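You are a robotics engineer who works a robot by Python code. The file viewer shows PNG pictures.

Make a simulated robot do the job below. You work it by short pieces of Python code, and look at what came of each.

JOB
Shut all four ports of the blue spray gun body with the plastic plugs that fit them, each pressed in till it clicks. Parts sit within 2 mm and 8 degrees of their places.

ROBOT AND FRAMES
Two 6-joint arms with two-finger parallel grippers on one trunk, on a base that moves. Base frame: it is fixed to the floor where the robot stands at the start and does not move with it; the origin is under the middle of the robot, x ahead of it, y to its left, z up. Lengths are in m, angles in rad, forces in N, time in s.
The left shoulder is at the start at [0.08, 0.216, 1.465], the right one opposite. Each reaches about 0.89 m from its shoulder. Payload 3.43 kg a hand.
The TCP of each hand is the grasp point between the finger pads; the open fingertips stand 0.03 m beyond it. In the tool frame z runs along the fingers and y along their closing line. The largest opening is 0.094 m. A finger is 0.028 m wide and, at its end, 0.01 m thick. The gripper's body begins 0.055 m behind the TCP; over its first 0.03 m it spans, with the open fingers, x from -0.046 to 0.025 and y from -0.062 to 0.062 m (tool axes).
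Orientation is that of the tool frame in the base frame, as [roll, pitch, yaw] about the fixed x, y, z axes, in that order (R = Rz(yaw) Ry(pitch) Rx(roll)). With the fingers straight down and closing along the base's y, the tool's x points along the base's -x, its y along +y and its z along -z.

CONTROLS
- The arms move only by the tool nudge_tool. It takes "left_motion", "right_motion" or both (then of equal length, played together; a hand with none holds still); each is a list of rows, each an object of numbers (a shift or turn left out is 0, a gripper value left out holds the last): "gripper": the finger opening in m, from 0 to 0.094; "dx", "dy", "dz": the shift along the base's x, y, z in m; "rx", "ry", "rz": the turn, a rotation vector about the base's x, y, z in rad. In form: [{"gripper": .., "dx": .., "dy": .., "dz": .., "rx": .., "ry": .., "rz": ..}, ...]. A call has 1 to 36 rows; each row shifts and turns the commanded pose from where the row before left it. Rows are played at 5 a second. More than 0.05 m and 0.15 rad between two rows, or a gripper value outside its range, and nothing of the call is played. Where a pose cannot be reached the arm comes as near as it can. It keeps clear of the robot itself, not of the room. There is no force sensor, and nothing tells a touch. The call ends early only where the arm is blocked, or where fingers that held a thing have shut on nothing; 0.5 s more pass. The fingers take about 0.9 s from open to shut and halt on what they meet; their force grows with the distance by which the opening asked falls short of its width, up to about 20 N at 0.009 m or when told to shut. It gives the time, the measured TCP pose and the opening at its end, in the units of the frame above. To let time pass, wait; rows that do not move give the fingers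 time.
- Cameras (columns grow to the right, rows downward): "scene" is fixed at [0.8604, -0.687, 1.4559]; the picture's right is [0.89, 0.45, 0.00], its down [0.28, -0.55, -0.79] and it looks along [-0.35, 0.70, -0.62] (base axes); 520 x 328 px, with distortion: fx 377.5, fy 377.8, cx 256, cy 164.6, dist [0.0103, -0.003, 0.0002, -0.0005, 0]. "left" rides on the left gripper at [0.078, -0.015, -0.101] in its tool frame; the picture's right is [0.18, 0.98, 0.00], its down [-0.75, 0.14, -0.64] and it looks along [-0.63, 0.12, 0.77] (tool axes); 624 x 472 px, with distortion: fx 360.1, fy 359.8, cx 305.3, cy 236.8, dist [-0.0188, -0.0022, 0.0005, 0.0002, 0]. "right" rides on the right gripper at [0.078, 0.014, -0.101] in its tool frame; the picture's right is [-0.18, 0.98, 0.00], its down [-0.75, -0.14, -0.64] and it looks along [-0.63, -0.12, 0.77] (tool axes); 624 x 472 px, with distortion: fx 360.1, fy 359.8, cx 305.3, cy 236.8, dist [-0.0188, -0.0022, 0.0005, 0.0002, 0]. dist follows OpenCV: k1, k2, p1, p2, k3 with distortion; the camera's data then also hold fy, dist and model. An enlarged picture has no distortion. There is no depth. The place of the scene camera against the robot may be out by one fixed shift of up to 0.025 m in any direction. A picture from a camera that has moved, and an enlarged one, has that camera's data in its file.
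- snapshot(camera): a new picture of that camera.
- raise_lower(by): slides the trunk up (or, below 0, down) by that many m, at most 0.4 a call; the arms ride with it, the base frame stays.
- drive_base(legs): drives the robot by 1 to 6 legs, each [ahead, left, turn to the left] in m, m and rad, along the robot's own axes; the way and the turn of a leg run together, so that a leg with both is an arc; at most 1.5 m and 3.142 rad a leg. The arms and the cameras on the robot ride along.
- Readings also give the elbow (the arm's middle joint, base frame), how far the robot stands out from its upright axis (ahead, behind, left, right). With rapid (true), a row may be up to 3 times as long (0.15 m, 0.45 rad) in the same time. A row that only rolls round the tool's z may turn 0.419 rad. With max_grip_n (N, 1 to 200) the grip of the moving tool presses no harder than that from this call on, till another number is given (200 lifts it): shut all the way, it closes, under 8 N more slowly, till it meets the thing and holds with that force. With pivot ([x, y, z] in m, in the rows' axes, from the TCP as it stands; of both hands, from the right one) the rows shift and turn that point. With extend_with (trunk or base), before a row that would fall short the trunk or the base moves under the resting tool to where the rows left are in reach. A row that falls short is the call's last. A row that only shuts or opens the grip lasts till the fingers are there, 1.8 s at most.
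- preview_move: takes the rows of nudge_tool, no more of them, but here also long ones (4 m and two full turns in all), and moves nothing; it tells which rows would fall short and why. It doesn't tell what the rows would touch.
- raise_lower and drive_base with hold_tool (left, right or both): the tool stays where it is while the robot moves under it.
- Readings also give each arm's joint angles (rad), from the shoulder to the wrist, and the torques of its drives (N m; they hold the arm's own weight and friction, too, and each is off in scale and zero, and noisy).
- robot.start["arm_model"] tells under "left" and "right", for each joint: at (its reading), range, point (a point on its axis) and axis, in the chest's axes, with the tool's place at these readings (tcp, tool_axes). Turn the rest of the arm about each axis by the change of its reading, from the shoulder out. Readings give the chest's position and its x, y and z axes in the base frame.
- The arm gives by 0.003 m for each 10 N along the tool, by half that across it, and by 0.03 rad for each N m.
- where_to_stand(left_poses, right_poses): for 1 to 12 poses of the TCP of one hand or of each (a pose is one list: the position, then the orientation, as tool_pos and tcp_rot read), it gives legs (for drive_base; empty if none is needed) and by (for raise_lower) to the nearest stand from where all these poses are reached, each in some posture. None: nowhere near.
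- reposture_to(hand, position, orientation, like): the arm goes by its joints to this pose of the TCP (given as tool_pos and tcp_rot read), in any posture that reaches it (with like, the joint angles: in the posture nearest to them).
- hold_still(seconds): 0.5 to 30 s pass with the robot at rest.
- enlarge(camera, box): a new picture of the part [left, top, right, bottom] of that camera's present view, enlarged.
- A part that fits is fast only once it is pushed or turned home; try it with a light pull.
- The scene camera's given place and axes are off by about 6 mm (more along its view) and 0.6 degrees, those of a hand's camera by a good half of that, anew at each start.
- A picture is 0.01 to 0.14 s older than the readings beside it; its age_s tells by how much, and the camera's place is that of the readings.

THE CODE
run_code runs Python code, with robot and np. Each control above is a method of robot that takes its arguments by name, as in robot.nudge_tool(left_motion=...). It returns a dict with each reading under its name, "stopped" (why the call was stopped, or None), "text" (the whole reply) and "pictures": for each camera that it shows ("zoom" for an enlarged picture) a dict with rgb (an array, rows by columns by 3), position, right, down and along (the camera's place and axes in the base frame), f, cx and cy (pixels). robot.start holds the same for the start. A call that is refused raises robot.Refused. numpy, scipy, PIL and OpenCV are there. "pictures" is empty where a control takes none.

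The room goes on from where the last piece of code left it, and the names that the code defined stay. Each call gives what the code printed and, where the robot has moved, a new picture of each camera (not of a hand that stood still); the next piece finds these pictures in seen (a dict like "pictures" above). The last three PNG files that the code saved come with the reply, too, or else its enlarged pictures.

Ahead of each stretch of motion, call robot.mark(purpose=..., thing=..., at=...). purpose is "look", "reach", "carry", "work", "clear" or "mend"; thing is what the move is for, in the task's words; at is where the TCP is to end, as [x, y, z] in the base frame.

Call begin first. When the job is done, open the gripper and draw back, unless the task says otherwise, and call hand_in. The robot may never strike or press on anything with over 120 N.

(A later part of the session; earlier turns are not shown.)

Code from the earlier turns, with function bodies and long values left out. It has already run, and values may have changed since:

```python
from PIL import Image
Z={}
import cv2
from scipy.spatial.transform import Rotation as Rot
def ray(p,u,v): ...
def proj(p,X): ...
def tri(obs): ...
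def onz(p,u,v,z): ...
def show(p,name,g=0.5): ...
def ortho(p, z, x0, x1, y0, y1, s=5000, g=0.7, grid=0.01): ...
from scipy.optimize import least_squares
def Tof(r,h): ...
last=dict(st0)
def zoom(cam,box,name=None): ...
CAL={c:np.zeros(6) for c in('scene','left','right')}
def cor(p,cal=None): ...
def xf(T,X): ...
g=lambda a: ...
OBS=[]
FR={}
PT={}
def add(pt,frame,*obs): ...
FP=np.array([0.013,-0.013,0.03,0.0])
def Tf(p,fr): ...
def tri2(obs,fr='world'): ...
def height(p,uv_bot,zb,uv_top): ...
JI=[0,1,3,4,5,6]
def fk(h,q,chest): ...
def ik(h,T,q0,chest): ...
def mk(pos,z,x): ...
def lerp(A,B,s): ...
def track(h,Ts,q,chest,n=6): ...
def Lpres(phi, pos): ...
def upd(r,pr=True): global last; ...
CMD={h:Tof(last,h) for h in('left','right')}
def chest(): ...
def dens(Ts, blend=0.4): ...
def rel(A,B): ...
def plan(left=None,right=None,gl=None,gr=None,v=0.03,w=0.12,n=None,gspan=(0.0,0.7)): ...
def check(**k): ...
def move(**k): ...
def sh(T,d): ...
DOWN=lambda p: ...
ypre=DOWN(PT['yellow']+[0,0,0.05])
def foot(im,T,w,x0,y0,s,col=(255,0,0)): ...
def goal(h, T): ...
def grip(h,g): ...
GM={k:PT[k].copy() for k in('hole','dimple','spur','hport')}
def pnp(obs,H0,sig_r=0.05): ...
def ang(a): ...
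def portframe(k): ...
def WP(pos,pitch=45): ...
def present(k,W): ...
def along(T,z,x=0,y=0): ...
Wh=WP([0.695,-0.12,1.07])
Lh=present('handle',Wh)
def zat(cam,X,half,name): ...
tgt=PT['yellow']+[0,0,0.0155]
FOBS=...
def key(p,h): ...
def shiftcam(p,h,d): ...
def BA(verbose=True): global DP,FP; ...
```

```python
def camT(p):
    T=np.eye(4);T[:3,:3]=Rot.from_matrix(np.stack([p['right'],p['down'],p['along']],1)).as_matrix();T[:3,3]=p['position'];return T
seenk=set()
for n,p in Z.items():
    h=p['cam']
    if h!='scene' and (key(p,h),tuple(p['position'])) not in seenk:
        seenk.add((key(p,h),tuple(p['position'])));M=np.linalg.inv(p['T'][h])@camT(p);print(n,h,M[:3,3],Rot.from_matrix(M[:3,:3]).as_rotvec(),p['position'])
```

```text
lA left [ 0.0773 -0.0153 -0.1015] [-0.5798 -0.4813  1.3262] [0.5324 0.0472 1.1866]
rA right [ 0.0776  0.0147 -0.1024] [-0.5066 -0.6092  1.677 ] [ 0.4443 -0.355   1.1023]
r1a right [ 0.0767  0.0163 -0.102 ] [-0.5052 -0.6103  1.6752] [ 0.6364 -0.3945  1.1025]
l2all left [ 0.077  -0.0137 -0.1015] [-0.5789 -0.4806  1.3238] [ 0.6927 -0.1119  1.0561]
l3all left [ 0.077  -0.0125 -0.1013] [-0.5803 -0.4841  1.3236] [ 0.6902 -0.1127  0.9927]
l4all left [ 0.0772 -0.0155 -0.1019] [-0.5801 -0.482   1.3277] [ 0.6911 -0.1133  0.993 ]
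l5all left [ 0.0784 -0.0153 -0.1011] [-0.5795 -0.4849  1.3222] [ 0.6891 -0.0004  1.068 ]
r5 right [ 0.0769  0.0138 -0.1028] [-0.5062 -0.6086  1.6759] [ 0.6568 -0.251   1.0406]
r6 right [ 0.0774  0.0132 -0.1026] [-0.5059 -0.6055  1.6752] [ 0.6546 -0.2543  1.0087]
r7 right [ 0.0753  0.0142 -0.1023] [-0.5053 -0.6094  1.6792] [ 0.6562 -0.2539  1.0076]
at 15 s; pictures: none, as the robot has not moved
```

```python
MN={}
for h,t,rv in(('left',[0.0776,-0.0148,-0.1014],[-0.5797,-0.4826,1.3247]),('right',[0.0775,0.0142,-0.1015],[-0.5058,-0.6086,1.6765])):
    M=np.eye(4);M[:3,3]=t;M[:3,:3]=Rot.from_rotvec(rv).as_matrix();MN[h]=M
def cor(p,cal=None):
    c=(cal or CAL)[p['cam']]
    if 'T0' not in p: p['T0']=camT(p) if p['cam']=='scene' else (p['T'][p['cam']] if 'T' in p else Tof(last,p['cam']))@MN[p['cam']]
    T=p['T0'];R=T[:3,:3]
    q=dict(p);q['position']=T[:3,3]+R@c[:3];R2=R@Rot.from_rotvec(c[3:]).as_matrix()
    q['right'],q['down'],q['along']=R2[:,0],R2[:,1],R2[:,2];return q
BA()
seenk=set()
for n,p in Z.items():
    h=p['cam']
    if h!='scene' and key(p,h) in DP and key(p,h) not in seenk:
        seenk.add(key(p,h));c0=(p['T'][h]@MN[h])[:3,3];print(n,'reported-nominal',1000*(p['position']-c0),'fit',1000*(shiftcam(cor(p),h,DP[key(p,h)])['position']-cor(p)['position']))
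```

```text
cost 38.1958545809788 206
scene [0.0005 0.0179 0.0043 0.0107 0.0077 0.0011] [0.0018 0.0018 0.0014 0.0022 0.0022 0.0017]
left [ 0.0046  0.0015  0.0002 -0.0043  0.0015 -0.001 ] [0.0003 0.0006 0.0005 0.002  0.0017 0.0012]
right [ 0.0034  0.0043 -0.0044  0.002   0.0047  0.0025] [0.0003 0.0006 0.0006 0.0028 0.0018 0.0014]
FP [ 0.0128 -0.0146  0.0296  0.0007]
hole [ 0.6863 -0.0019  0.8866]
dimple [0.6861 0.0318 0.8864]
hport [ 0.7058 -0.1091  0.8752]
barc [ 0.6846 -0.0981  0.8505]
barc2 [ 0.7099 -0.0966  0.8503]
spur [ 0.6598 -0.0506  0.8787]
scrNE [ 0.8035 -0.2124  0.8603]
plNE [ 0.8092 -0.2016  0.8573]
yellow [ 0.733  -0.2674  0.8904]
greenNE [ 0.7865 -0.2503  0.8902]
greenSW [ 0.7485 -0.3152  0.8905]
scrNW [ 0.6971 -0.2466  0.8605]
scrSW [ 0.7313 -0.3535  0.8601]
blkY [ 0.7487 -0.2753  0.871 ]
blkY2 [ 0.7248 -0.2833  0.8712]
blkY3 [ 0.7173 -0.2593  0.8717]
left [0.6097 0.0625 1.0851] [-0.     -0.0003 -0.0001  0.0004  0.0002 -0.0005]
left [ 0.6904 -0.035   0.8911] [ 0.  0. -0. -0. -0.  0.]
left [ 0.6918 -0.0332  0.955 ] [-0.0006  0.0004 -0.0004 -0.0002  0.0005 -0.0003]
left [ 0.7442 -0.1016  1.0104] [ 0.0003  0.0002 -0.0002  0.0005 -0.0002  0.0009]
right [ 0.5219 -0.3696  0.9999] [-0.0001  0.     -0.0001  0.0001  0.0004  0.0004]
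right [ 0.7131 -0.4108  1.0005] [-0.0006  0.0003  0.0002  0.0006 -0.0002 -0.0009]
right [ 0.7317 -0.2679  0.906 ] [ 0.0005 -0.      0.0004  0.     -0.0001 -0.    ]
right [ 0.7334 -0.2652  0.9377] [ 0.0005 -0.0006  0.0002 -0.0006  0.0001  0.0004]
  big ('sB', 'spur', 120, 17.5) [-0.2292  1.5723]
  big ('plate', 'plNE', 414, 46) [-1.7804 -0.437 ]
  big ('r5', 'blkY3', 354, 36) [-0.1063  2.5016]
  big ('r1a', 'blkY3', 397, 154) [-0.0592 -1.9937]
  big ('l3all', 'left', -1, 1, 520, 261) [ 0.0587 -1.501 ]
lA reported-nominal [ 0.2913 -0.5141  0.0912] fit [-0.0173 -0.2926 -0.0449]
rA reported-nominal [-0.0916  0.5061  0.8916] fit [-0.0315 -0.0038 -0.0879]
r1a reported-nominal [0.7916 2.1142 0.4916] fit [-0.6216  0.3312  0.162 ]
l2all reported-nominal [-1.013  0.803  0.113] fit [-0.5733  0.4616 -0.3832]
l3all reported-nominal [-2.1636  0.9448 -0.0558] fit [-0.  0.  0.]
l5all reported-nominal [-0.3659 -0.2943  0.8035] fit [ 0.147   0.1032 -0.1303]
r5 reported-nominal [ 0.6448 -0.4392  1.2679] fit [ 0.5324 -0.617   0.2444]
r6 reported-nominal [ 0.1448 -1.0392  1.0679] fit [ 0.5304 -0.0372  0.3504]
at 15 s; pictures: none, as the robot has not moved
```

```python
GM={k:PT[k].copy() for k in('hole','dimple','spur','hport')}
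for k,obs in{'N1':[('l3top',269,196),('lB',149.5,270.5)],'N2':[('l3top',406,192),('lB',142,223.5)],'D1':[('l3all',275,202),('l2all',282.5,107.5)],'D2':[('l3all',331.5,200.5),('l2all',319,106.5)]}.items():
    X,e=tri2(obs);print(k,X,e);GM[k]=onz(cor(Z[obs[0][0]]),obs[0][1],obs[0][2],0.8883)
print(onz(cor(Z['l3all']),338.5,392,GM['hole'][2])-GM['hole'],onz(cor(Z['l3all']),524,126,GM['spur'][2])-GM['spur'])
H=pnp([('l5top','N1',385,173),('l5top','N2',521,177),('l5all','D1',306,190.5),('l5all','D2',363,194),('l5all','hole',353,385),('l5all','spur',554,126)],np.linalg.inv(Z['l3all']['T']['left']))
zc=0.8752
PORT={'handle':(GM['hport'],ang(-86.5)),'low':(np.array([0.7106,0.011,zc]),ang(1.5)),'up':(np.array([0.7043,0.0316,zc]),ang(1.5)),'nose':(np.array([0.6173,0.0335,zc]),ang(170))}
def seg(a,b,r0,r1,n=8): return [np.r_[np.array(a)*(1-s)+np.array(b)*s,zc,r0*(1-s)+r1*s] for s in np.linspace(0,1,n)]
GS=np.array(seg([.7058,-.103],[.701,-.02],.012,.012)+seg([.690,-.101],[.686,-.02],.012,.012)+seg([.688,-.02],[.684,.04],.019,.014)+seg([.66,-.05],[.68,-.05],.004,.006)+seg([.71,-.012],[.733,-.012],.01,.006)+seg([.628,.032],[.65,.027],.019,.013)+seg([.66,.04],[.662,.06],.015,.012)+seg([.70,.011],[.705,.011],.008,.008)+seg([.69,.032],[.698,.032],.008,.008))
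def clearance(poses,plug=True,w=0.015):
    F=[[x,y*(w/2+t),z] for x in(-.014,0,.014) for y in(-1,1) for t,z in((0,.03),(.01,.03),(.016,.01),(.016,-.02))]
    F+=[[x,y,z] for x in(-.046,.025) for y in(-.062,0,.062) for z in(-.055,)]
    if plug: F+=[[x,y,.046] for x in(-.006,.006) for y in(-.006,.006)]
    n=len(next(iter(poses.values())));out=[]
    for i in range(n):
        L=poses['left'][i] if 'left' in poses else CMD['left'];R=poses['right'][i] if 'right' in poses else CMD['right']
        C=xf(L@H,GS[:,:3]);X=xf(R,F)
        out.append((np.linalg.norm(C[:,None]-X[None],axis=2)-GS[:,3:4]).min())
    return (np.array(out)*1000).round()
def portW(k): return Tof(last,'left')@H@portframe(k)
Pw=portW('handle');print(Pw)
so=along(Pw,-0.066)
W=[sh(CMD['right'],[0,0,0.04]),along(Pw,-0.085,y=-0.05),goal('right',so)]
rows,poses=plan(right=W);print(clearance(poses));print([T[:3,3].round(3) for T in poses['right']])
```

```text
N1 [ 0.6994 -0.0904  0.8868] [0.0001 0.0001]
N2 [ 0.6911 -0.0906  0.8861] [0.0001 0.0001]
D1 [ 0.6968 -0.0421  0.8861] [0.0003 0.0003]
D2 [ 0.6886 -0.0421  0.8854] [0.0001 0.0001]
[ 0.0007 -0.0008  0.    ] [ 0.0006 -0.001   0.    ]
pnp [-3.3 -1.5 -0.8] [-1.25 -2.61 -3.02] res [-0.3 -0.2  0.7 -0.6 -0.4  1.5 -0.5 -1.4  1.2 -0.6 -0.8  1.3]
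[[-0.7033 -0.0146  0.7107  0.6953]
 [-0.0411  0.999  -0.0202 -0.1163]
 [-0.7097 -0.0434 -0.7032  1.069 ]
 [ 0.      0.      0.      1.    ]]
[71. 70. 61. 55. 46. 43. 50. 43. 40. 33. 18. 14.]
[array([ 0.732, -0.269,  0.917]), array([ 0.73 , -0.267,  0.939]), array([ 0.72 , -0.256,  0.966]), array([ 0.708, -0.244,  0.991]), array([ 0.696, -0.23 ,  1.015]), array([ 0.683, -0.216,  1.039]), array([ 0.671, -0.203,  1.063]), array([ 0.659, -0.188,  1.087]), array([ 0.647, -0.171,  1.11 ]), array([ 0.64 , -0.147,  1.125]), array([ 0.646, -0.126,  1.119]), array([ 0.648, -0.116,  1.116])]
at 15 s; pictures: none, as the robot has not moved
```

```python
for k,o in{'N1':(269,196,.8862),'N2':(406,192,.8862),'D1':(275,202,.8862),'D2':(331.5,200.5,.8862),'hole':(338.5,392,.8862),'spur':(524,126,.8785)}.items(): GM[k]=onz(cor(Z['l3all']),*o)
H=pnp([('l5top','N1',385,173),('l5top','N2',521,177),('l5all','D1',306,190.5),('l5all','D2',363,194),('l5all','hole',353,385),('l5all','spur',554,126)],np.linalg.inv(Z['l3all']['T']['left']))
Pw=portW('handle');print(Pw)
so=along(Pw,-0.064)
robot.mark(purpose='carry',thing='yellow plastic plug to the handle port',at=[float(x) for x in along(Pw,-0.035)[:3,3]])
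r=move(right=[sh(CMD['right'],[0,0,0.045]),along(Pw,-0.085,y=-0.05),goal('right',so)],v=0.027)
zoom('right',[220,70,370,215],'r8');zat('scene',Pw[:3,3],45,'s8')
show(Z['r8'],'a.png',0.7);show(Z['s8'],'b.png',0.7)
Pw=portW('handle');print(2*proj(cor(Z['r8']),Pw[:3,3]),2*proj(cor(Z['s8']),Pw[:3,3]))
```

```text
pnp [  6.7 -52.9  71.2] [ 12.08 -45.66 -20.46] res [ -8.7  35.9  41.5  61.7  -7.5 -42.5   7.3 -46.  -39.6  86.9   4.  -82.6]
[[-0.2201 -0.5448  0.8092  0.652 ]
 [-0.6734  0.685   0.278  -0.0601]
 [-0.7058 -0.4837 -0.5176  1.098 ]
 [ 0.      0.      0.      1.    ]]
t 18.7 stopped None
  left [0.7442, -0.1015, 1.0101] [-1.573, -0.61, 3.141] w 0.042 q [-0.15, 0.449, 0.0, 0.77, 1.621, -1.431, 0.255] tau [-1.07, 19.41, -0.46, 7.67, 1.84, -0.77, -0.32]
  right [0.6008, -0.0787, 1.131] [-2.395, 0.782, -1.885] w 0.0136 q [-0.639, -0.361, 0.0, 2.45, -0.288, -1.103, -0.309] tau [-0.15, 1.61, 0.43, 5.74, -0.24, 1.42, 0.04]
  off left [ 1.9  0.8 -0.1] [ 0.005 -0.     0.003]
  off right [ 0.7  0.5 -0.7] [0.001 0.001 0.   ]
[646.0008 455.1254] [519.3351 326.9665]
at 19 s; pictures: scene, right, a.png, b.png
```

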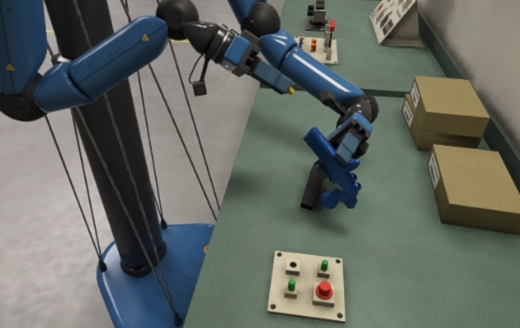

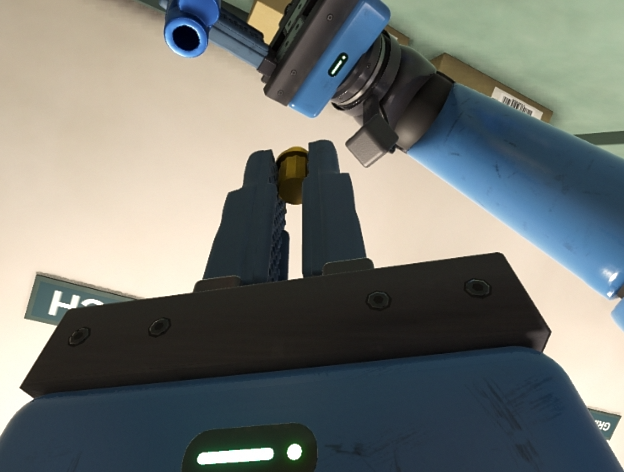

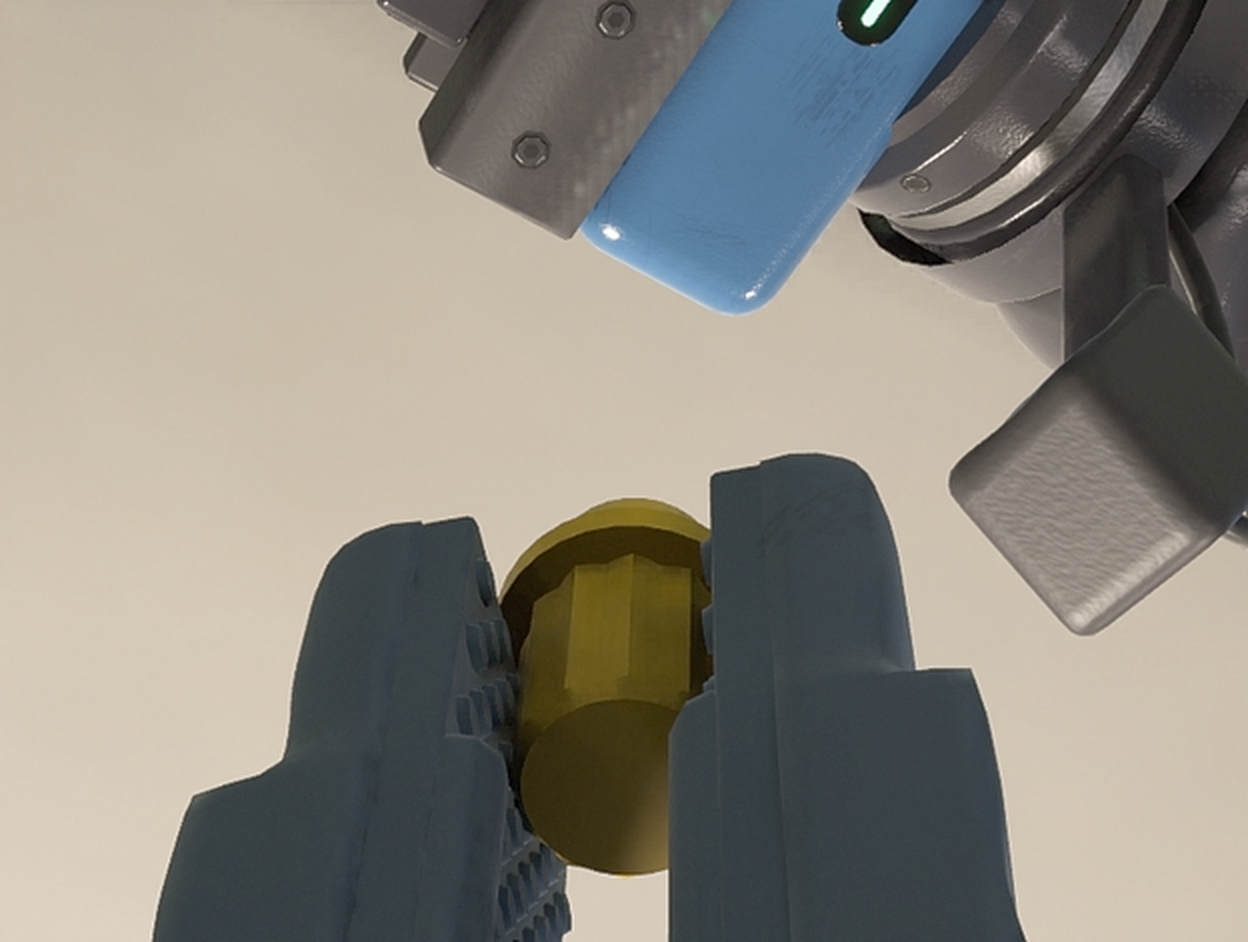

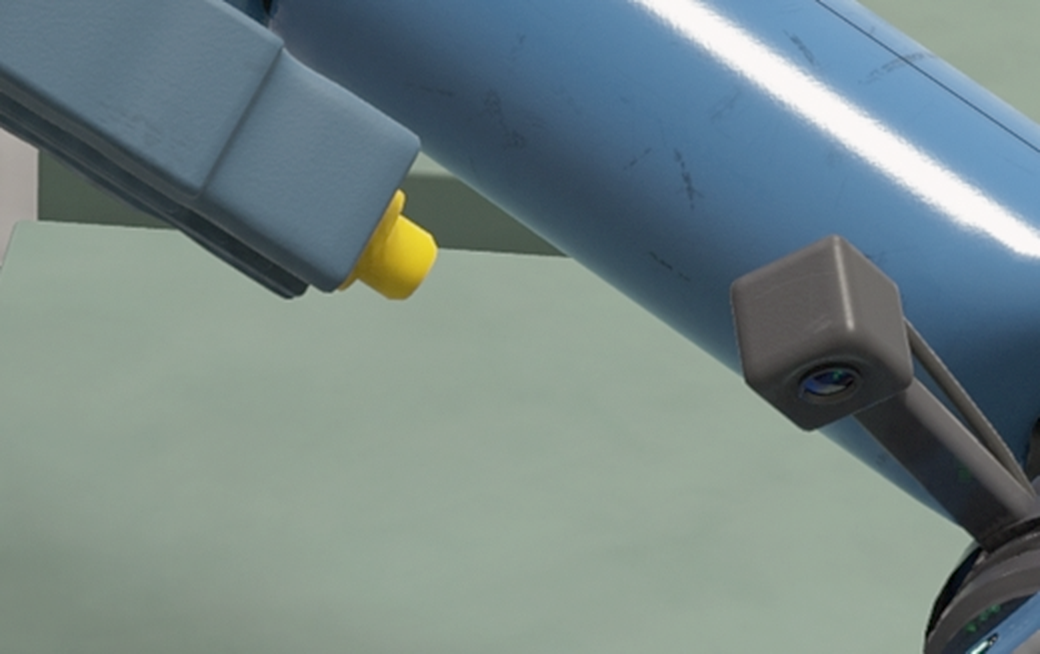

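```python
for k,o in{'N1':(269,196,.8862),'N2':(406,192,.8862)}.items(): GM[k]=onz(cor(Z['l3top']),*o)
H=pnp([('l5top','N1',385,173),('l5top','N2',521,177),('l5all','D1',306,190.5),('l5all','D2',363,194),('l5all','hole',353,385),('l5all','spur',554,126)],np.linalg.inv(Z['l3all']['T']['left']))
Pw=portW('handle');print(Pw)
zoom('right',[140,0,240,75],'r8p');zoom('scene',[290,120,380,215],'s8g');zat('scene',Pw[:3,3]+[0.02,0,-0.02],43,'s8p')
def circ(T,r,z=0,n=48):
    a=np.linspace(0,2*np.pi,n,endpoint=False);return xf(T,np.stack([r*np.cos(a),r*np.sin(a),np.full(n,z)],1))
def draw(n,items,name,g=0.7,k=2):
    p=Z[n];im=(255*(p['rgb']/255.)**g).astype(np.uint8);im=cv2.resize(im,None,fx=k,fy=k,interpolation=cv2.INTER_CUBIC)
    for P,col in items:
        for u,v in np.atleast_2d(proj(cor(p),P)):
            if abs(u)<5000 and abs(v)<5000: cv2.circle(im,(int(round(k*u)),int(round(k*v))),1,col,-1)
    Image.fromarray(im).save(name)
RED=(255,0,0);WH=(255,255,255);YE=(255,255,0);MG=(255,0,255)
def axis(T,z0,z1): return xf(T,[[0,0,z] for z in np.arange(z0,z1,0.002)])
it=[(circ(Pw,0.006),RED),(circ(Pw,0.0103),RED),(circ(Pw,0.0103,0.04),YE),(axis(Pw,-0.02,0.06),WH)]
draw('r8p',it,'a.png');draw('s8p',it,'b.png')
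draw('s8g',it+[(circ(portW(k),r_),RED) for k,r_ in(('low',.004),('up',.004),('nose',.012))],'c.png')
```

```text
pnp [-4.1 -0.7 -1.3] [ 0.2  -0.54 -2.89] res [-0.1  0.1  0.  -0.1  0.2  1.  -0.3 -1.2 -0.  -0.   0.1  0.3]
[[-0.7052 -0.0087  0.7089  0.6954]
 [-0.0059  1.      0.0064 -0.1191]
 [-0.7089  0.0003 -0.7053  1.0681]
 [ 0.      0.      0.      1.    ]]
at 19 s; pictures: a.png, b.png, c.png
```

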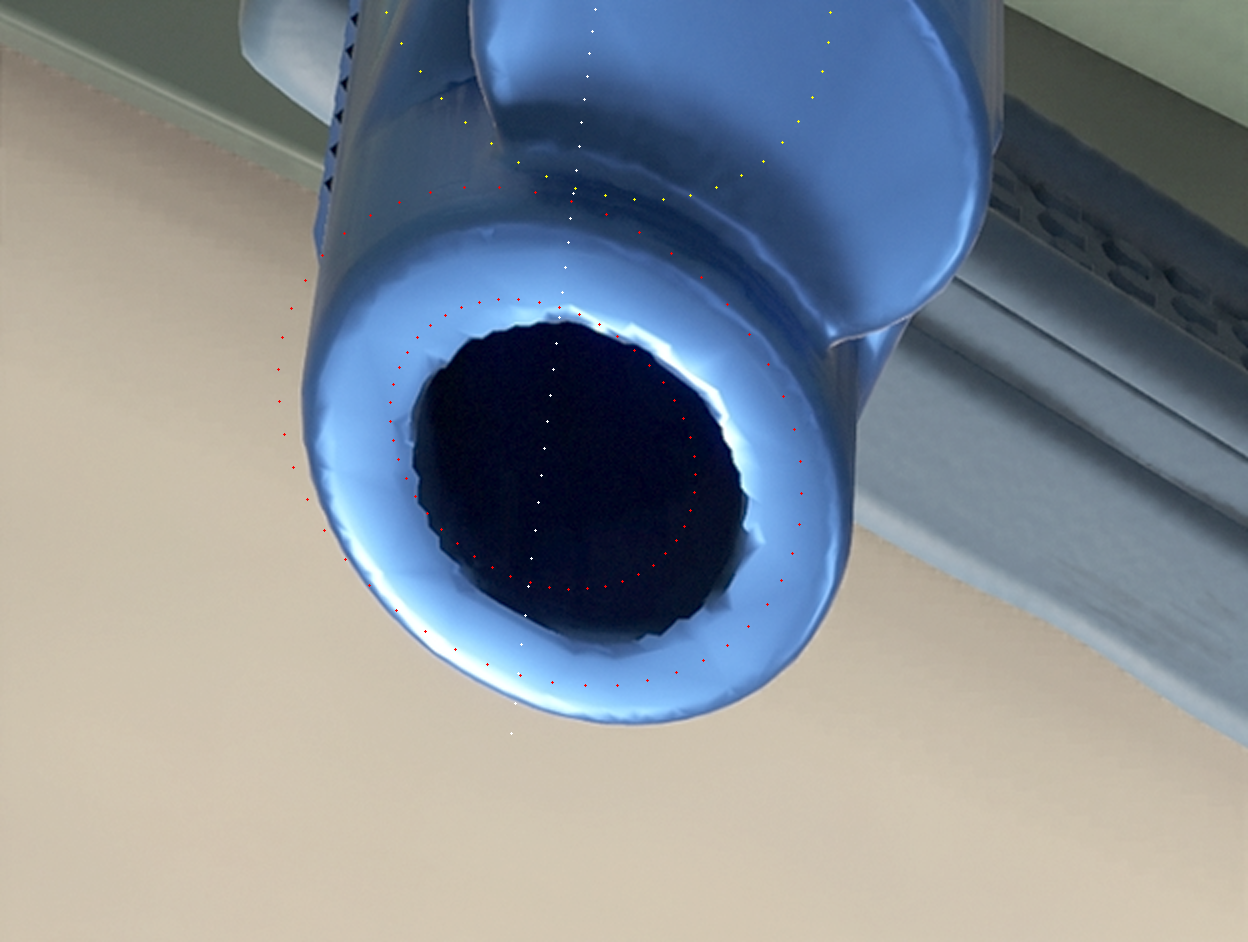

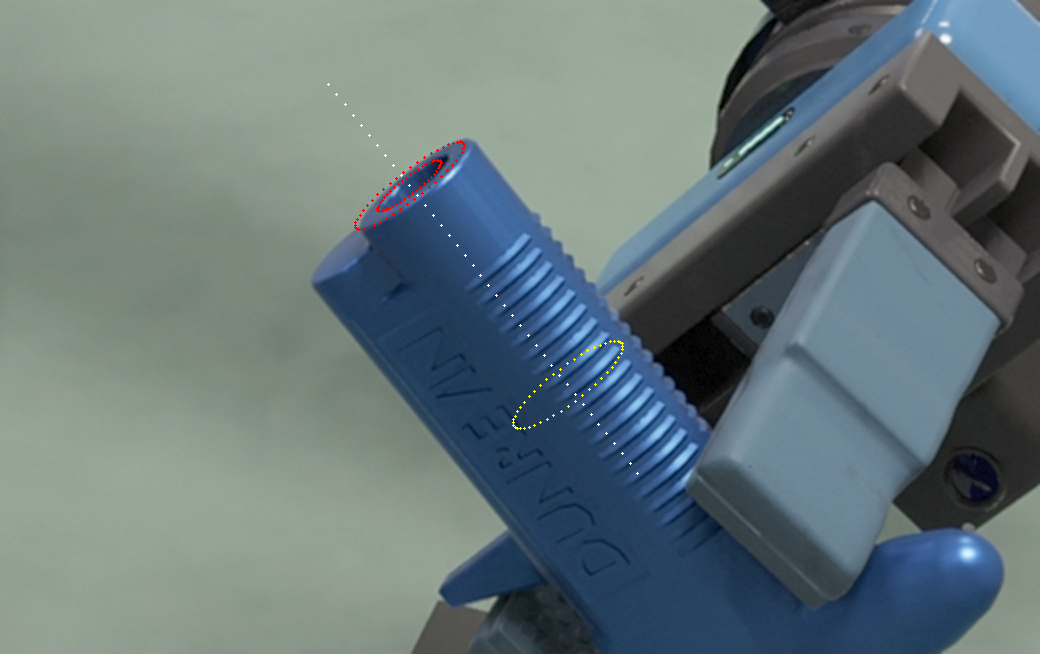

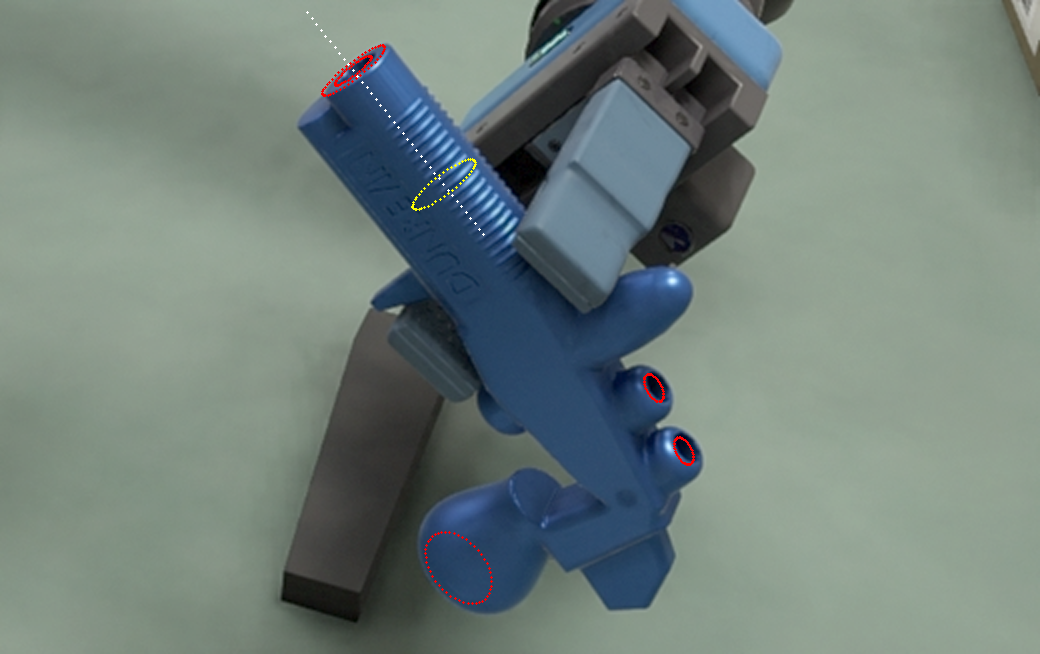

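```python
X,e=tri2([('r8p',290.5,240.5),('s8p',208,90.5)]);print(X,e,X-Pw[:3,3])
assert np.linalg.norm(X-Pw[:3,3])<0.004
Pw[:3,3]=X
W=[along(Pw,-0.078),goal('right',along(Pw,-0.063))]
rows,poses=plan(right=W);c=clearance(poses);print(c);assert c.min()>8
robot.mark(purpose='mend',thing='yellow plastic plug onto the handle port axis',at=[float(x) for x in along(Pw,-0.063)[:3,3]])
r=move(right=W)
zoom('right',[220,70,370,215],'r9');zat('scene',Pw[:3,3],43,'s9')
it=[(circ(Pw,0.0063),RED),(circ(Pw,0.0103),RED),(axis(Pw,-0.04,0.03),WH),(axis(Tof(last,'right'),0.0,0.05),MG)]
draw('r9',it,'a.png');draw('s9',it,'b.png')
print(np.linalg.inv(Tof(last,'right'))@Pw)
```

```text
[ 0.696  -0.1174  1.0682] [0.0002 0.0002] [0.0006 0.0017 0.0002]
[70. 64. 55. 47. 40. 34. 27. 21. 11.]
t 20.9 stopped None
  left [0.7443, -0.1016, 1.01] [-1.573, -0.61, 3.141] w 0.042 q [-0.15, 0.449, 0.0, 0.77, 1.62, -1.431, 0.255] tau [-0.96, 19.17, -0.47, 7.47, 1.85, -0.85, -0.35]
  right [0.6505, -0.1181, 1.1127] [-3.138, 0.786, -3.137] w 0.0136 q [-0.538, -0.124, 0.0, 2.325, -0.37, -1.491, 0.424] tau [0.16, 4.78, 0.51, 5.07, -0.21, 1.14, 0.13]
  off left [ 2.   0.7 -0.2] [ 0.005 -0.     0.003]
  off right [-0.1  0.1 -0.7] [-0.002  0.003 -0.007]
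[[ 1.      0.0027 -0.002  -0.0007]
 [-0.0027  1.      0.0068  0.0008]
 [ 0.002  -0.0068  1.      0.0636]
 [ 0.      0.      0.      1.    ]]
at 21 s; pictures: scene, right, a.png, b.png
```

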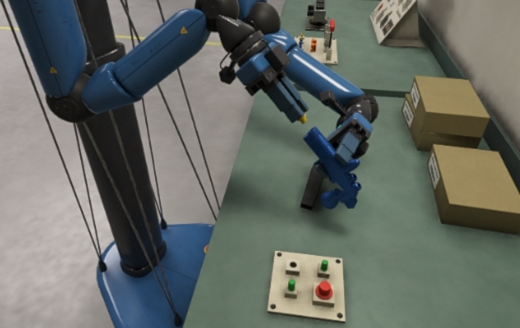

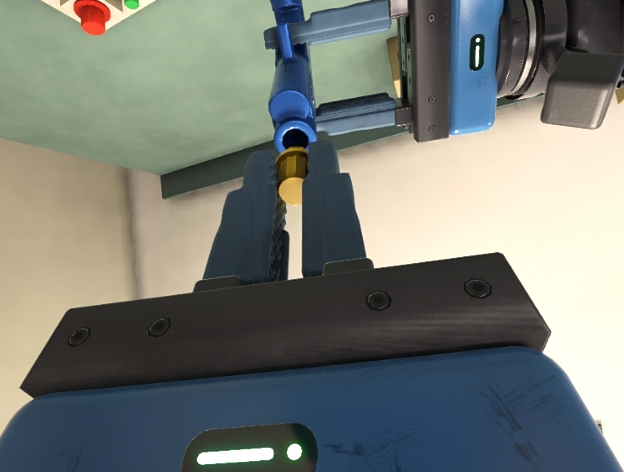

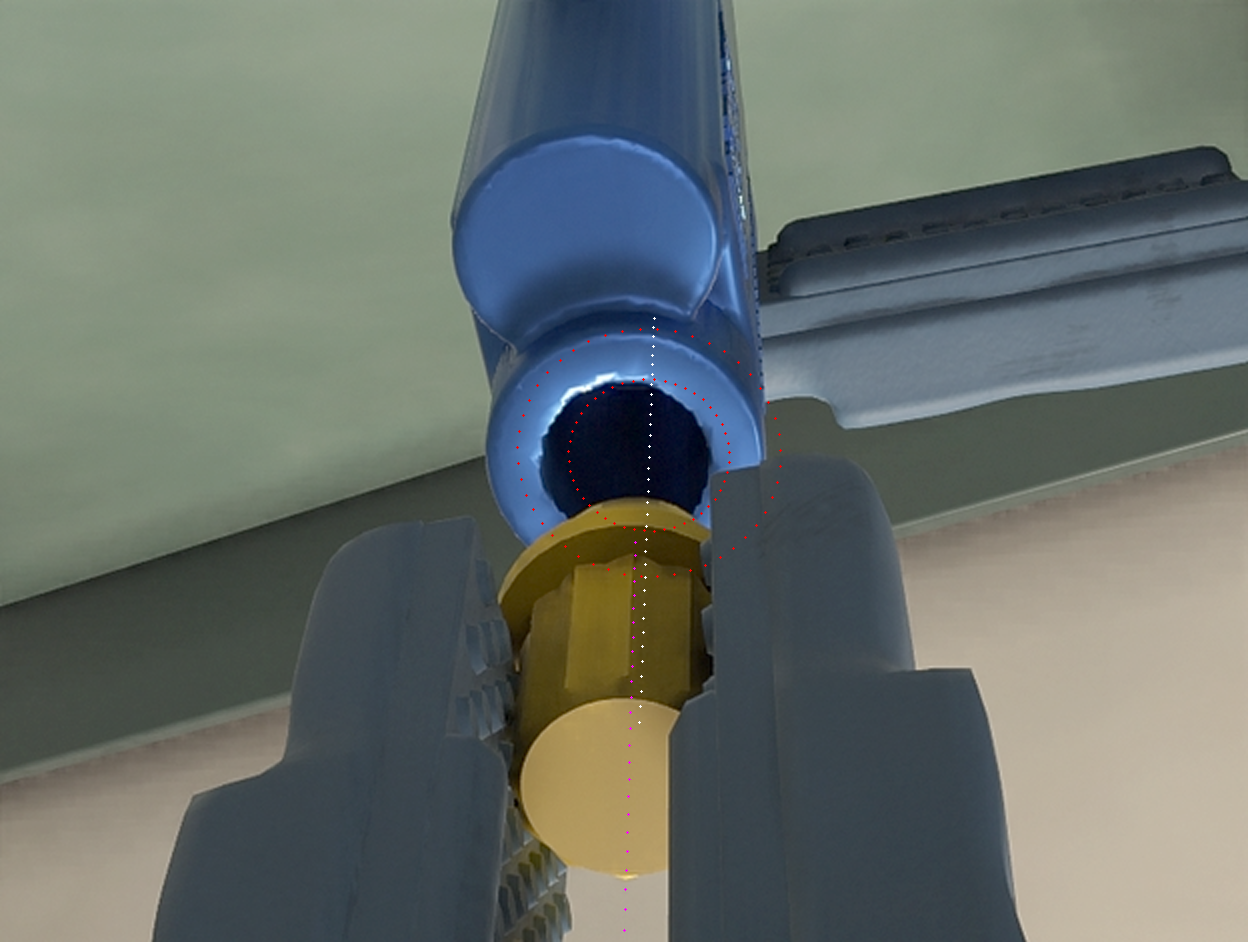

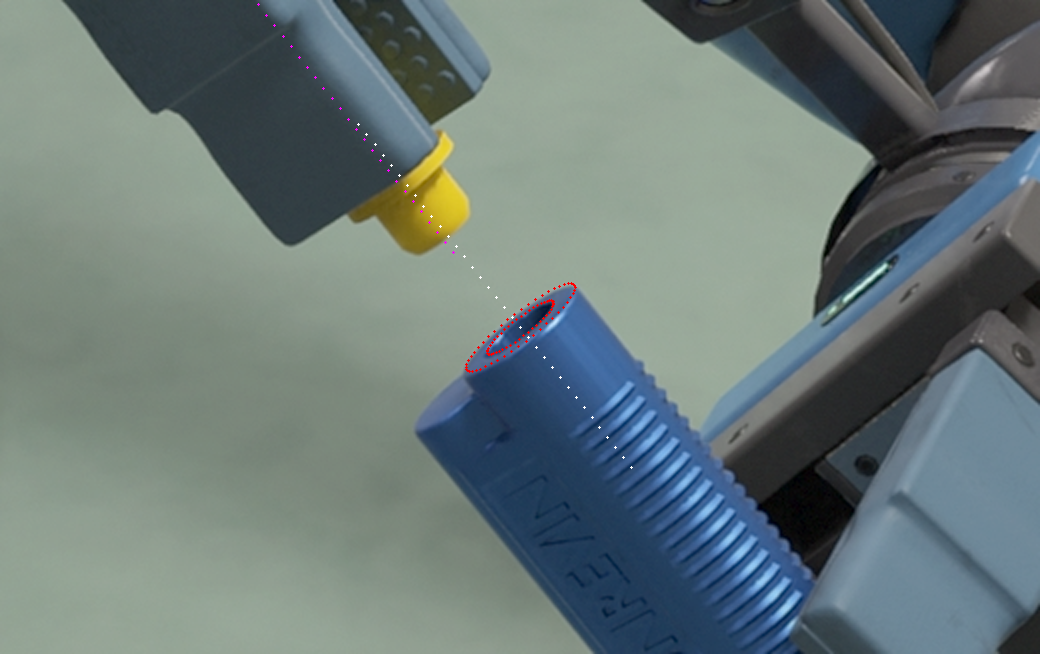

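```python
def plugfit(obs):
    T=Z[obs[0][0]]['T']['right']
    def f(x):
        r=[]
        for n,dz,u,v in obs:
            p=cor(Z[n]);X=xf(T,x+[0,0,dz]);r+=list((proj(p,X)-[u/2,v/2])/p['f']*np.linalg.norm(X-p['position'])*1000)
        return r
    s=least_squares(f,[0,0,0.035],x_scale=0.001);print('plug seat in tool',s.x,'res mm',s.fun.round(2));return s.x
seat=plugfit([('r9',-0.019,612,787),('s9',-0.001,400,176)])
X,e=tri2([('r9',625.5/2,460/2),('s9',522/2,330/2)],'right');print('port in tool',X,e,'delta',X-seat)
TR=Tof(last,'right');Tp=along(TR,seat[2],seat[0],seat[1]);Pp=along(TR,X[2],X[0],X[1])
it=[(circ(Pp,0.0066),RED),(circ(Pp,0.0108),RED),(axis(Tp,-0.02,0.05),WH),(circ(Tp,0.0093),MG),(circ(Tp,0.0093,-0.002),MG),(circ(Tp,0.0057,-0.019),MG),(circ(Tp,0.0055,0.010),MG)]
draw('r9',it,'a.png');draw('s9',it,'b.png',k=3)
```

```text
plug seat in tool [-0.0009 -0.0008  0.0348] res mm [ 0.42  0.44 -0.29  0.53]
port in tool [-0.0012 -0.0009  0.0639] [0.0005 0.0005] delta [-0.0003 -0.0001  0.0291]
at 21 s; pictures: a.png, b.png
```

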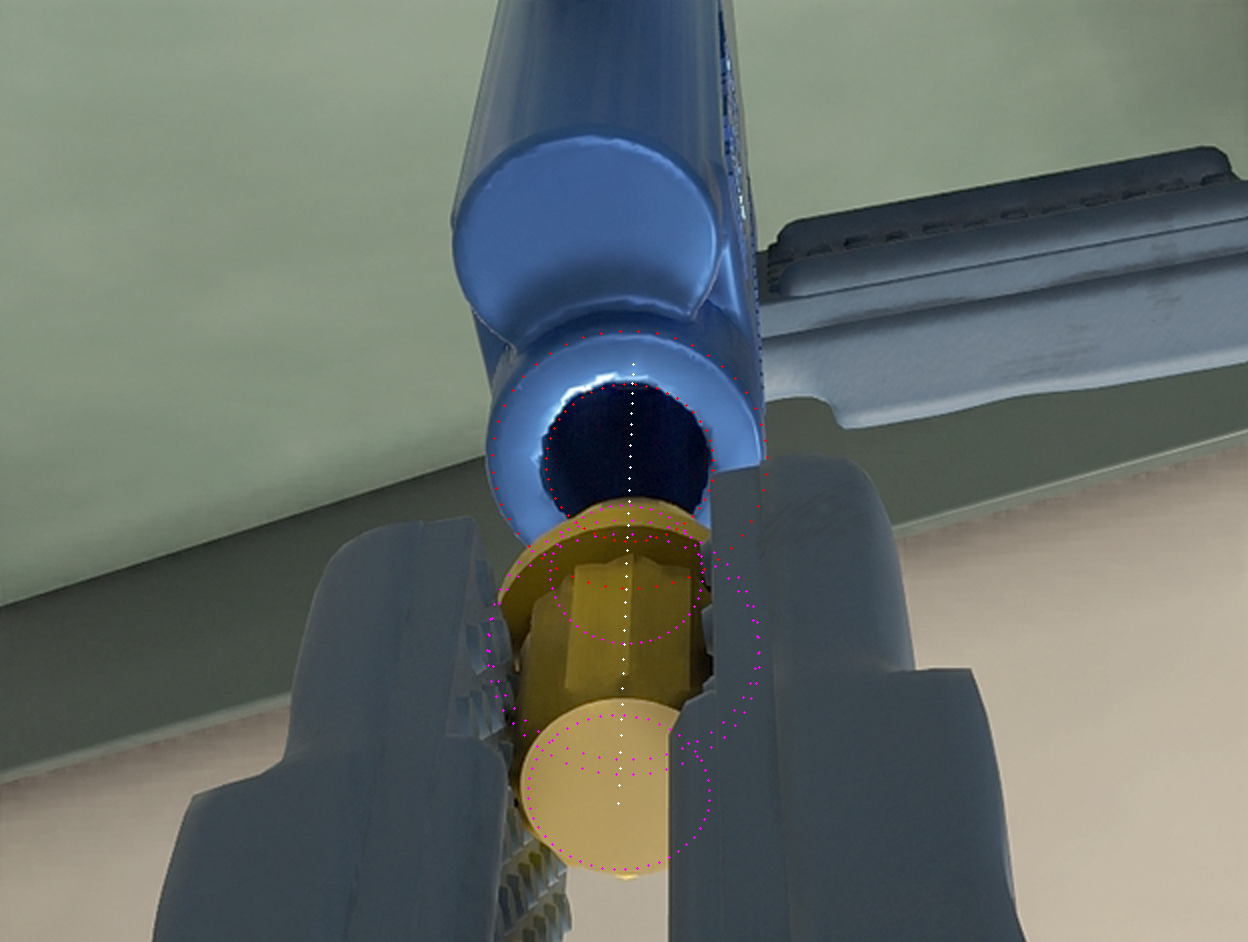

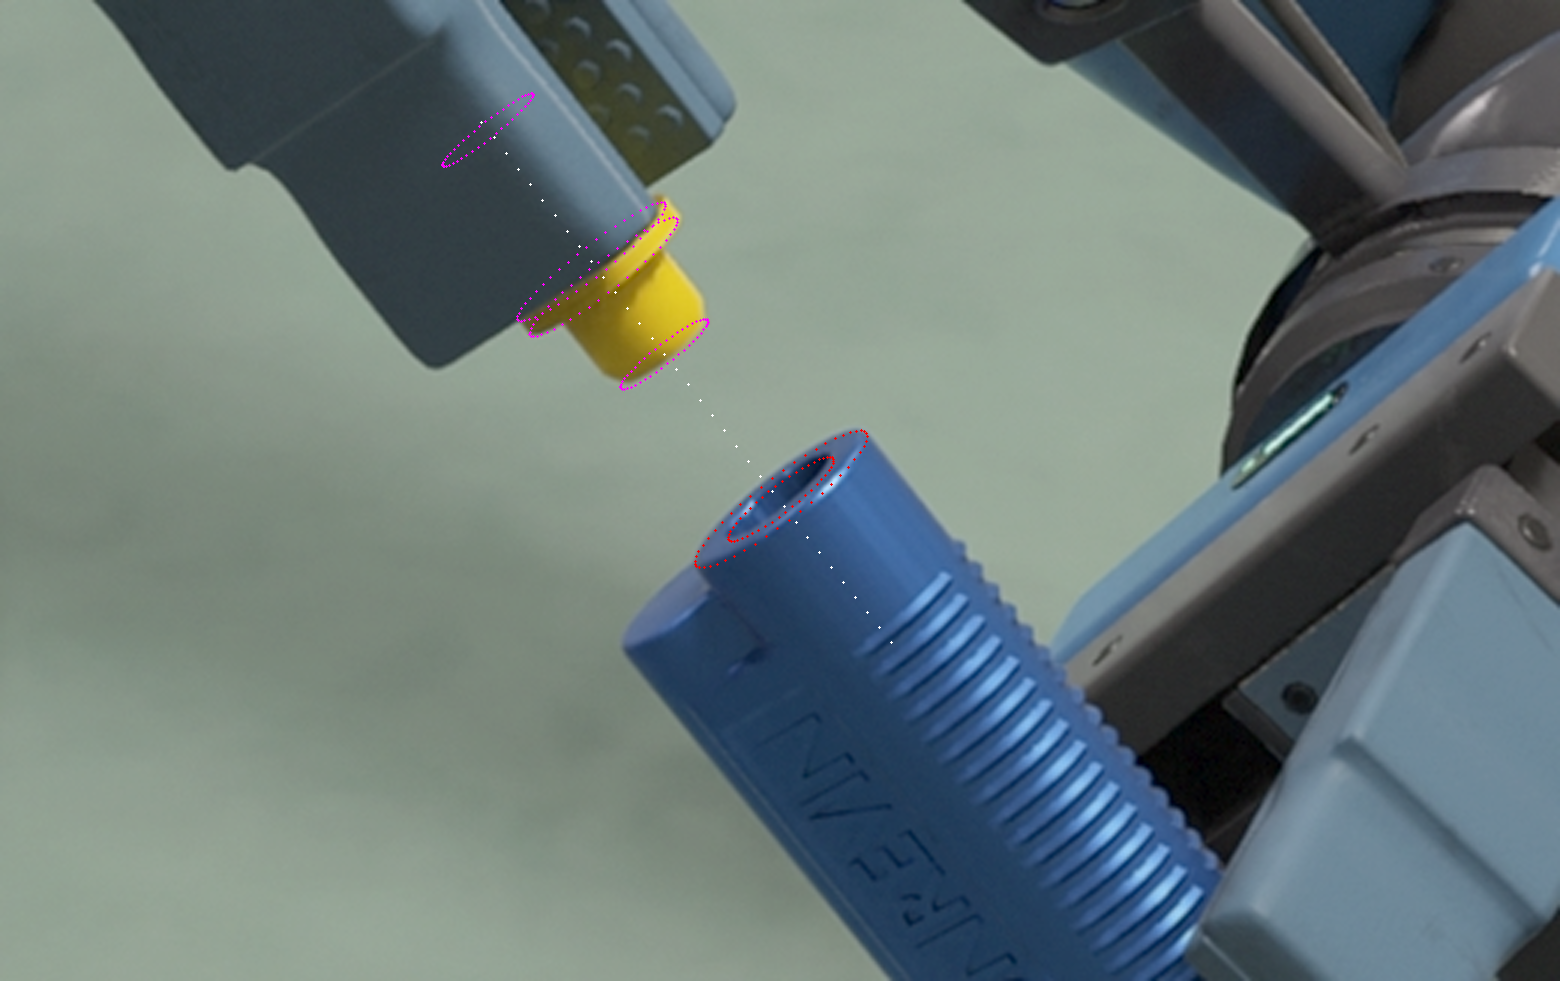

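```python
robot.mark(purpose='work',thing='press the yellow plug into the handle port',at=[float(x) for x in along(TR,0.031)[:3,3]])
def jac(h,q):
    F=fk(h,q,chest());J=[]
    for i in JI:
        q2=np.array(q,float);q2[i]+=1e-5;dp,dr=rel(F,fk(h,q2,chest()));J.append(np.r_[dp,dr]/1e-5)
    return np.array(J).T
sbox=None
def look(tag,X=None,half=30,k=2):
    zoom('right',[220,70,370,215],'r'+tag);zat('scene',Pw[:3,3] if X is None else X,43,'s'+tag);zoom('left',[160,0,420,305],'l'+tag)
    draw('r'+tag,[],'a.png',k=1);draw('s'+tag,[],'b.png',k=2);draw('l'+tag,[],'c.png',k=1)
    Image.fromarray(np.hstack([np.array(Image.open('a.png')),np.array(Image.open('c.png'))])).save('a.png')
    import os;os.remove('c.png')
    print('right TCP in left tool',(np.linalg.inv(Tof(last,'left'))@Tof(last,'right'))[:3,3])
C0=CMD['right'].copy();AX=TR[:3,:3].copy()
def push(z,x=0,y=0,v=0.005,**k): return move(right=[sh(C0,AX@[x,y,z])],v=v,**k)
r=push(0.025,-0.0003,-0.0001)
look('10')
```

```text
t 22.8 stopped None
  left [0.7452, -0.1013, 1.0085] [-1.565, -0.609, 3.137] w 0.042 q [-0.148, 0.454, 0.0, 0.756, 1.627, -1.435, 0.243] tau [-1.09, 19.21, -0.17, 7.62, 1.84, -0.76, -0.23]
  right [0.6692, -0.1176, 1.0948] [-3.138, 0.786, -3.137] w 0.0136 q [-0.503, -0.106, 0.0, 2.243, -0.351, -1.422, 0.419] tau [-0.25, 5.82, 0.28, 4.88, -0.31, 1.35, 0.06]
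  off left [ 2.9  1.  -1.7] [-0.001 -0.001  0.004]
  off right [ 0.7  0.8 -1.1] [-0.002  0.003 -0.007]
right TCP in left tool [ 0.1116 -0.0273  0.0168]
at 23 s; pictures: scene, right, b.png, a.png
```

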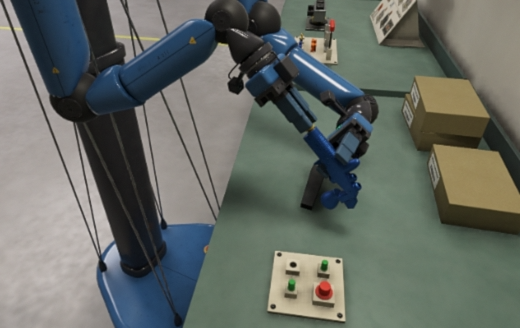

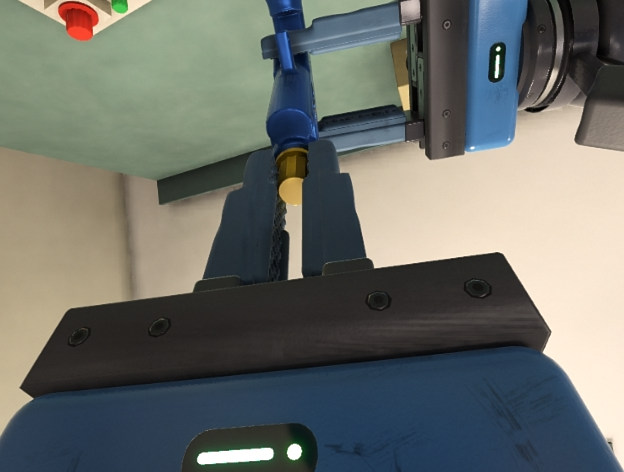

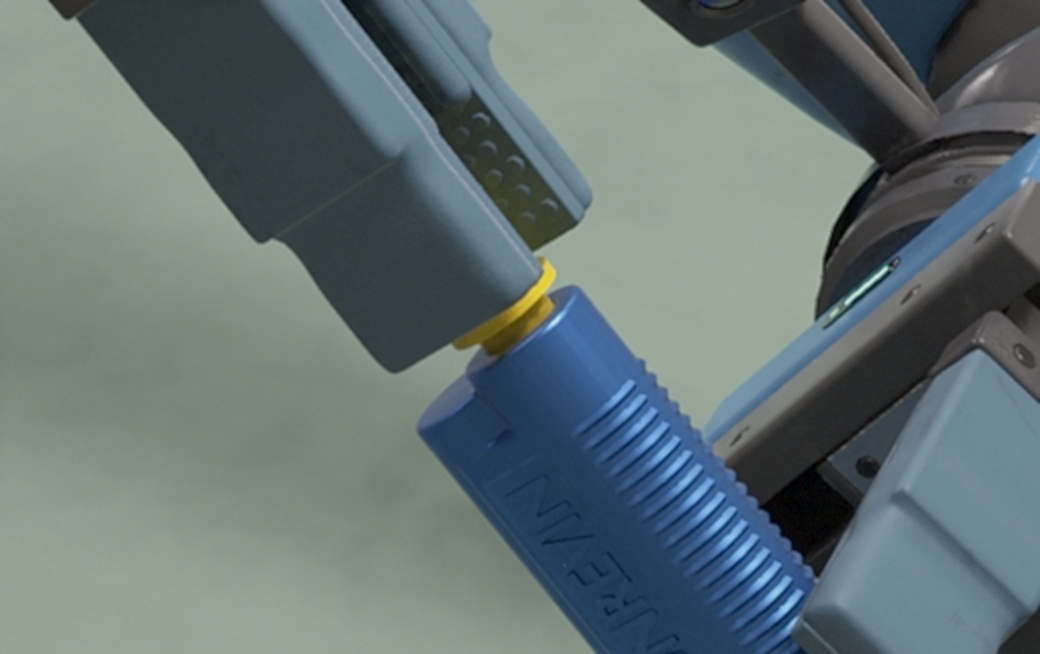

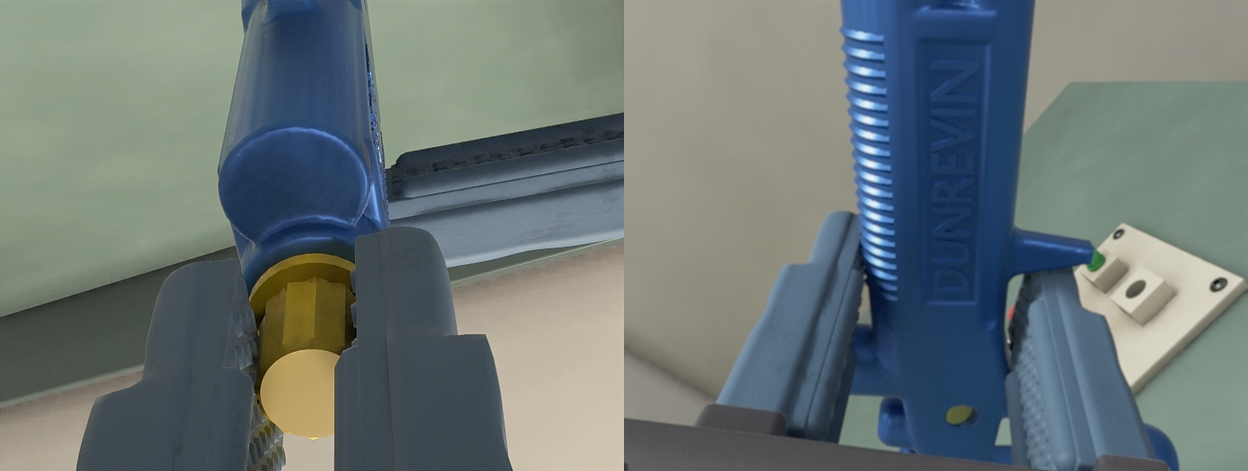

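```python
r=push(0.035,-0.0003,-0.0001,v=0.003)
look('11')
```

```text
t 24.0 stopped None
  left [0.7454, -0.1005, 1.0083] [-1.57, -0.617, -3.137] w 0.042 q [-0.148, 0.461, 0.0, 0.744, 1.625, -1.428, 0.246] tau [-3.66, 19.82, -0.52, 9.24, 2.71, -2.99, -0.51]
  right [0.6746, -0.1186, 1.091] [3.141, 0.793, -3.137] w 0.0136 q [-0.496, -0.103, 0.0, 2.224, -0.347, -1.401, 0.419] tau [0.86, 5.21, 0.98, 2.51, -0.2, 1.09, 0.09]
  off left [ 3.1  1.8 -1.9] [0.003 0.007 0.01 ]
  off right [-1.  -0.2  2.2] [ 0.001 -0.004 -0.004]
right TCP in left tool [ 0.1057 -0.0264  0.0178]
at 24 s; pictures: scene, right, b.png, a.png
```

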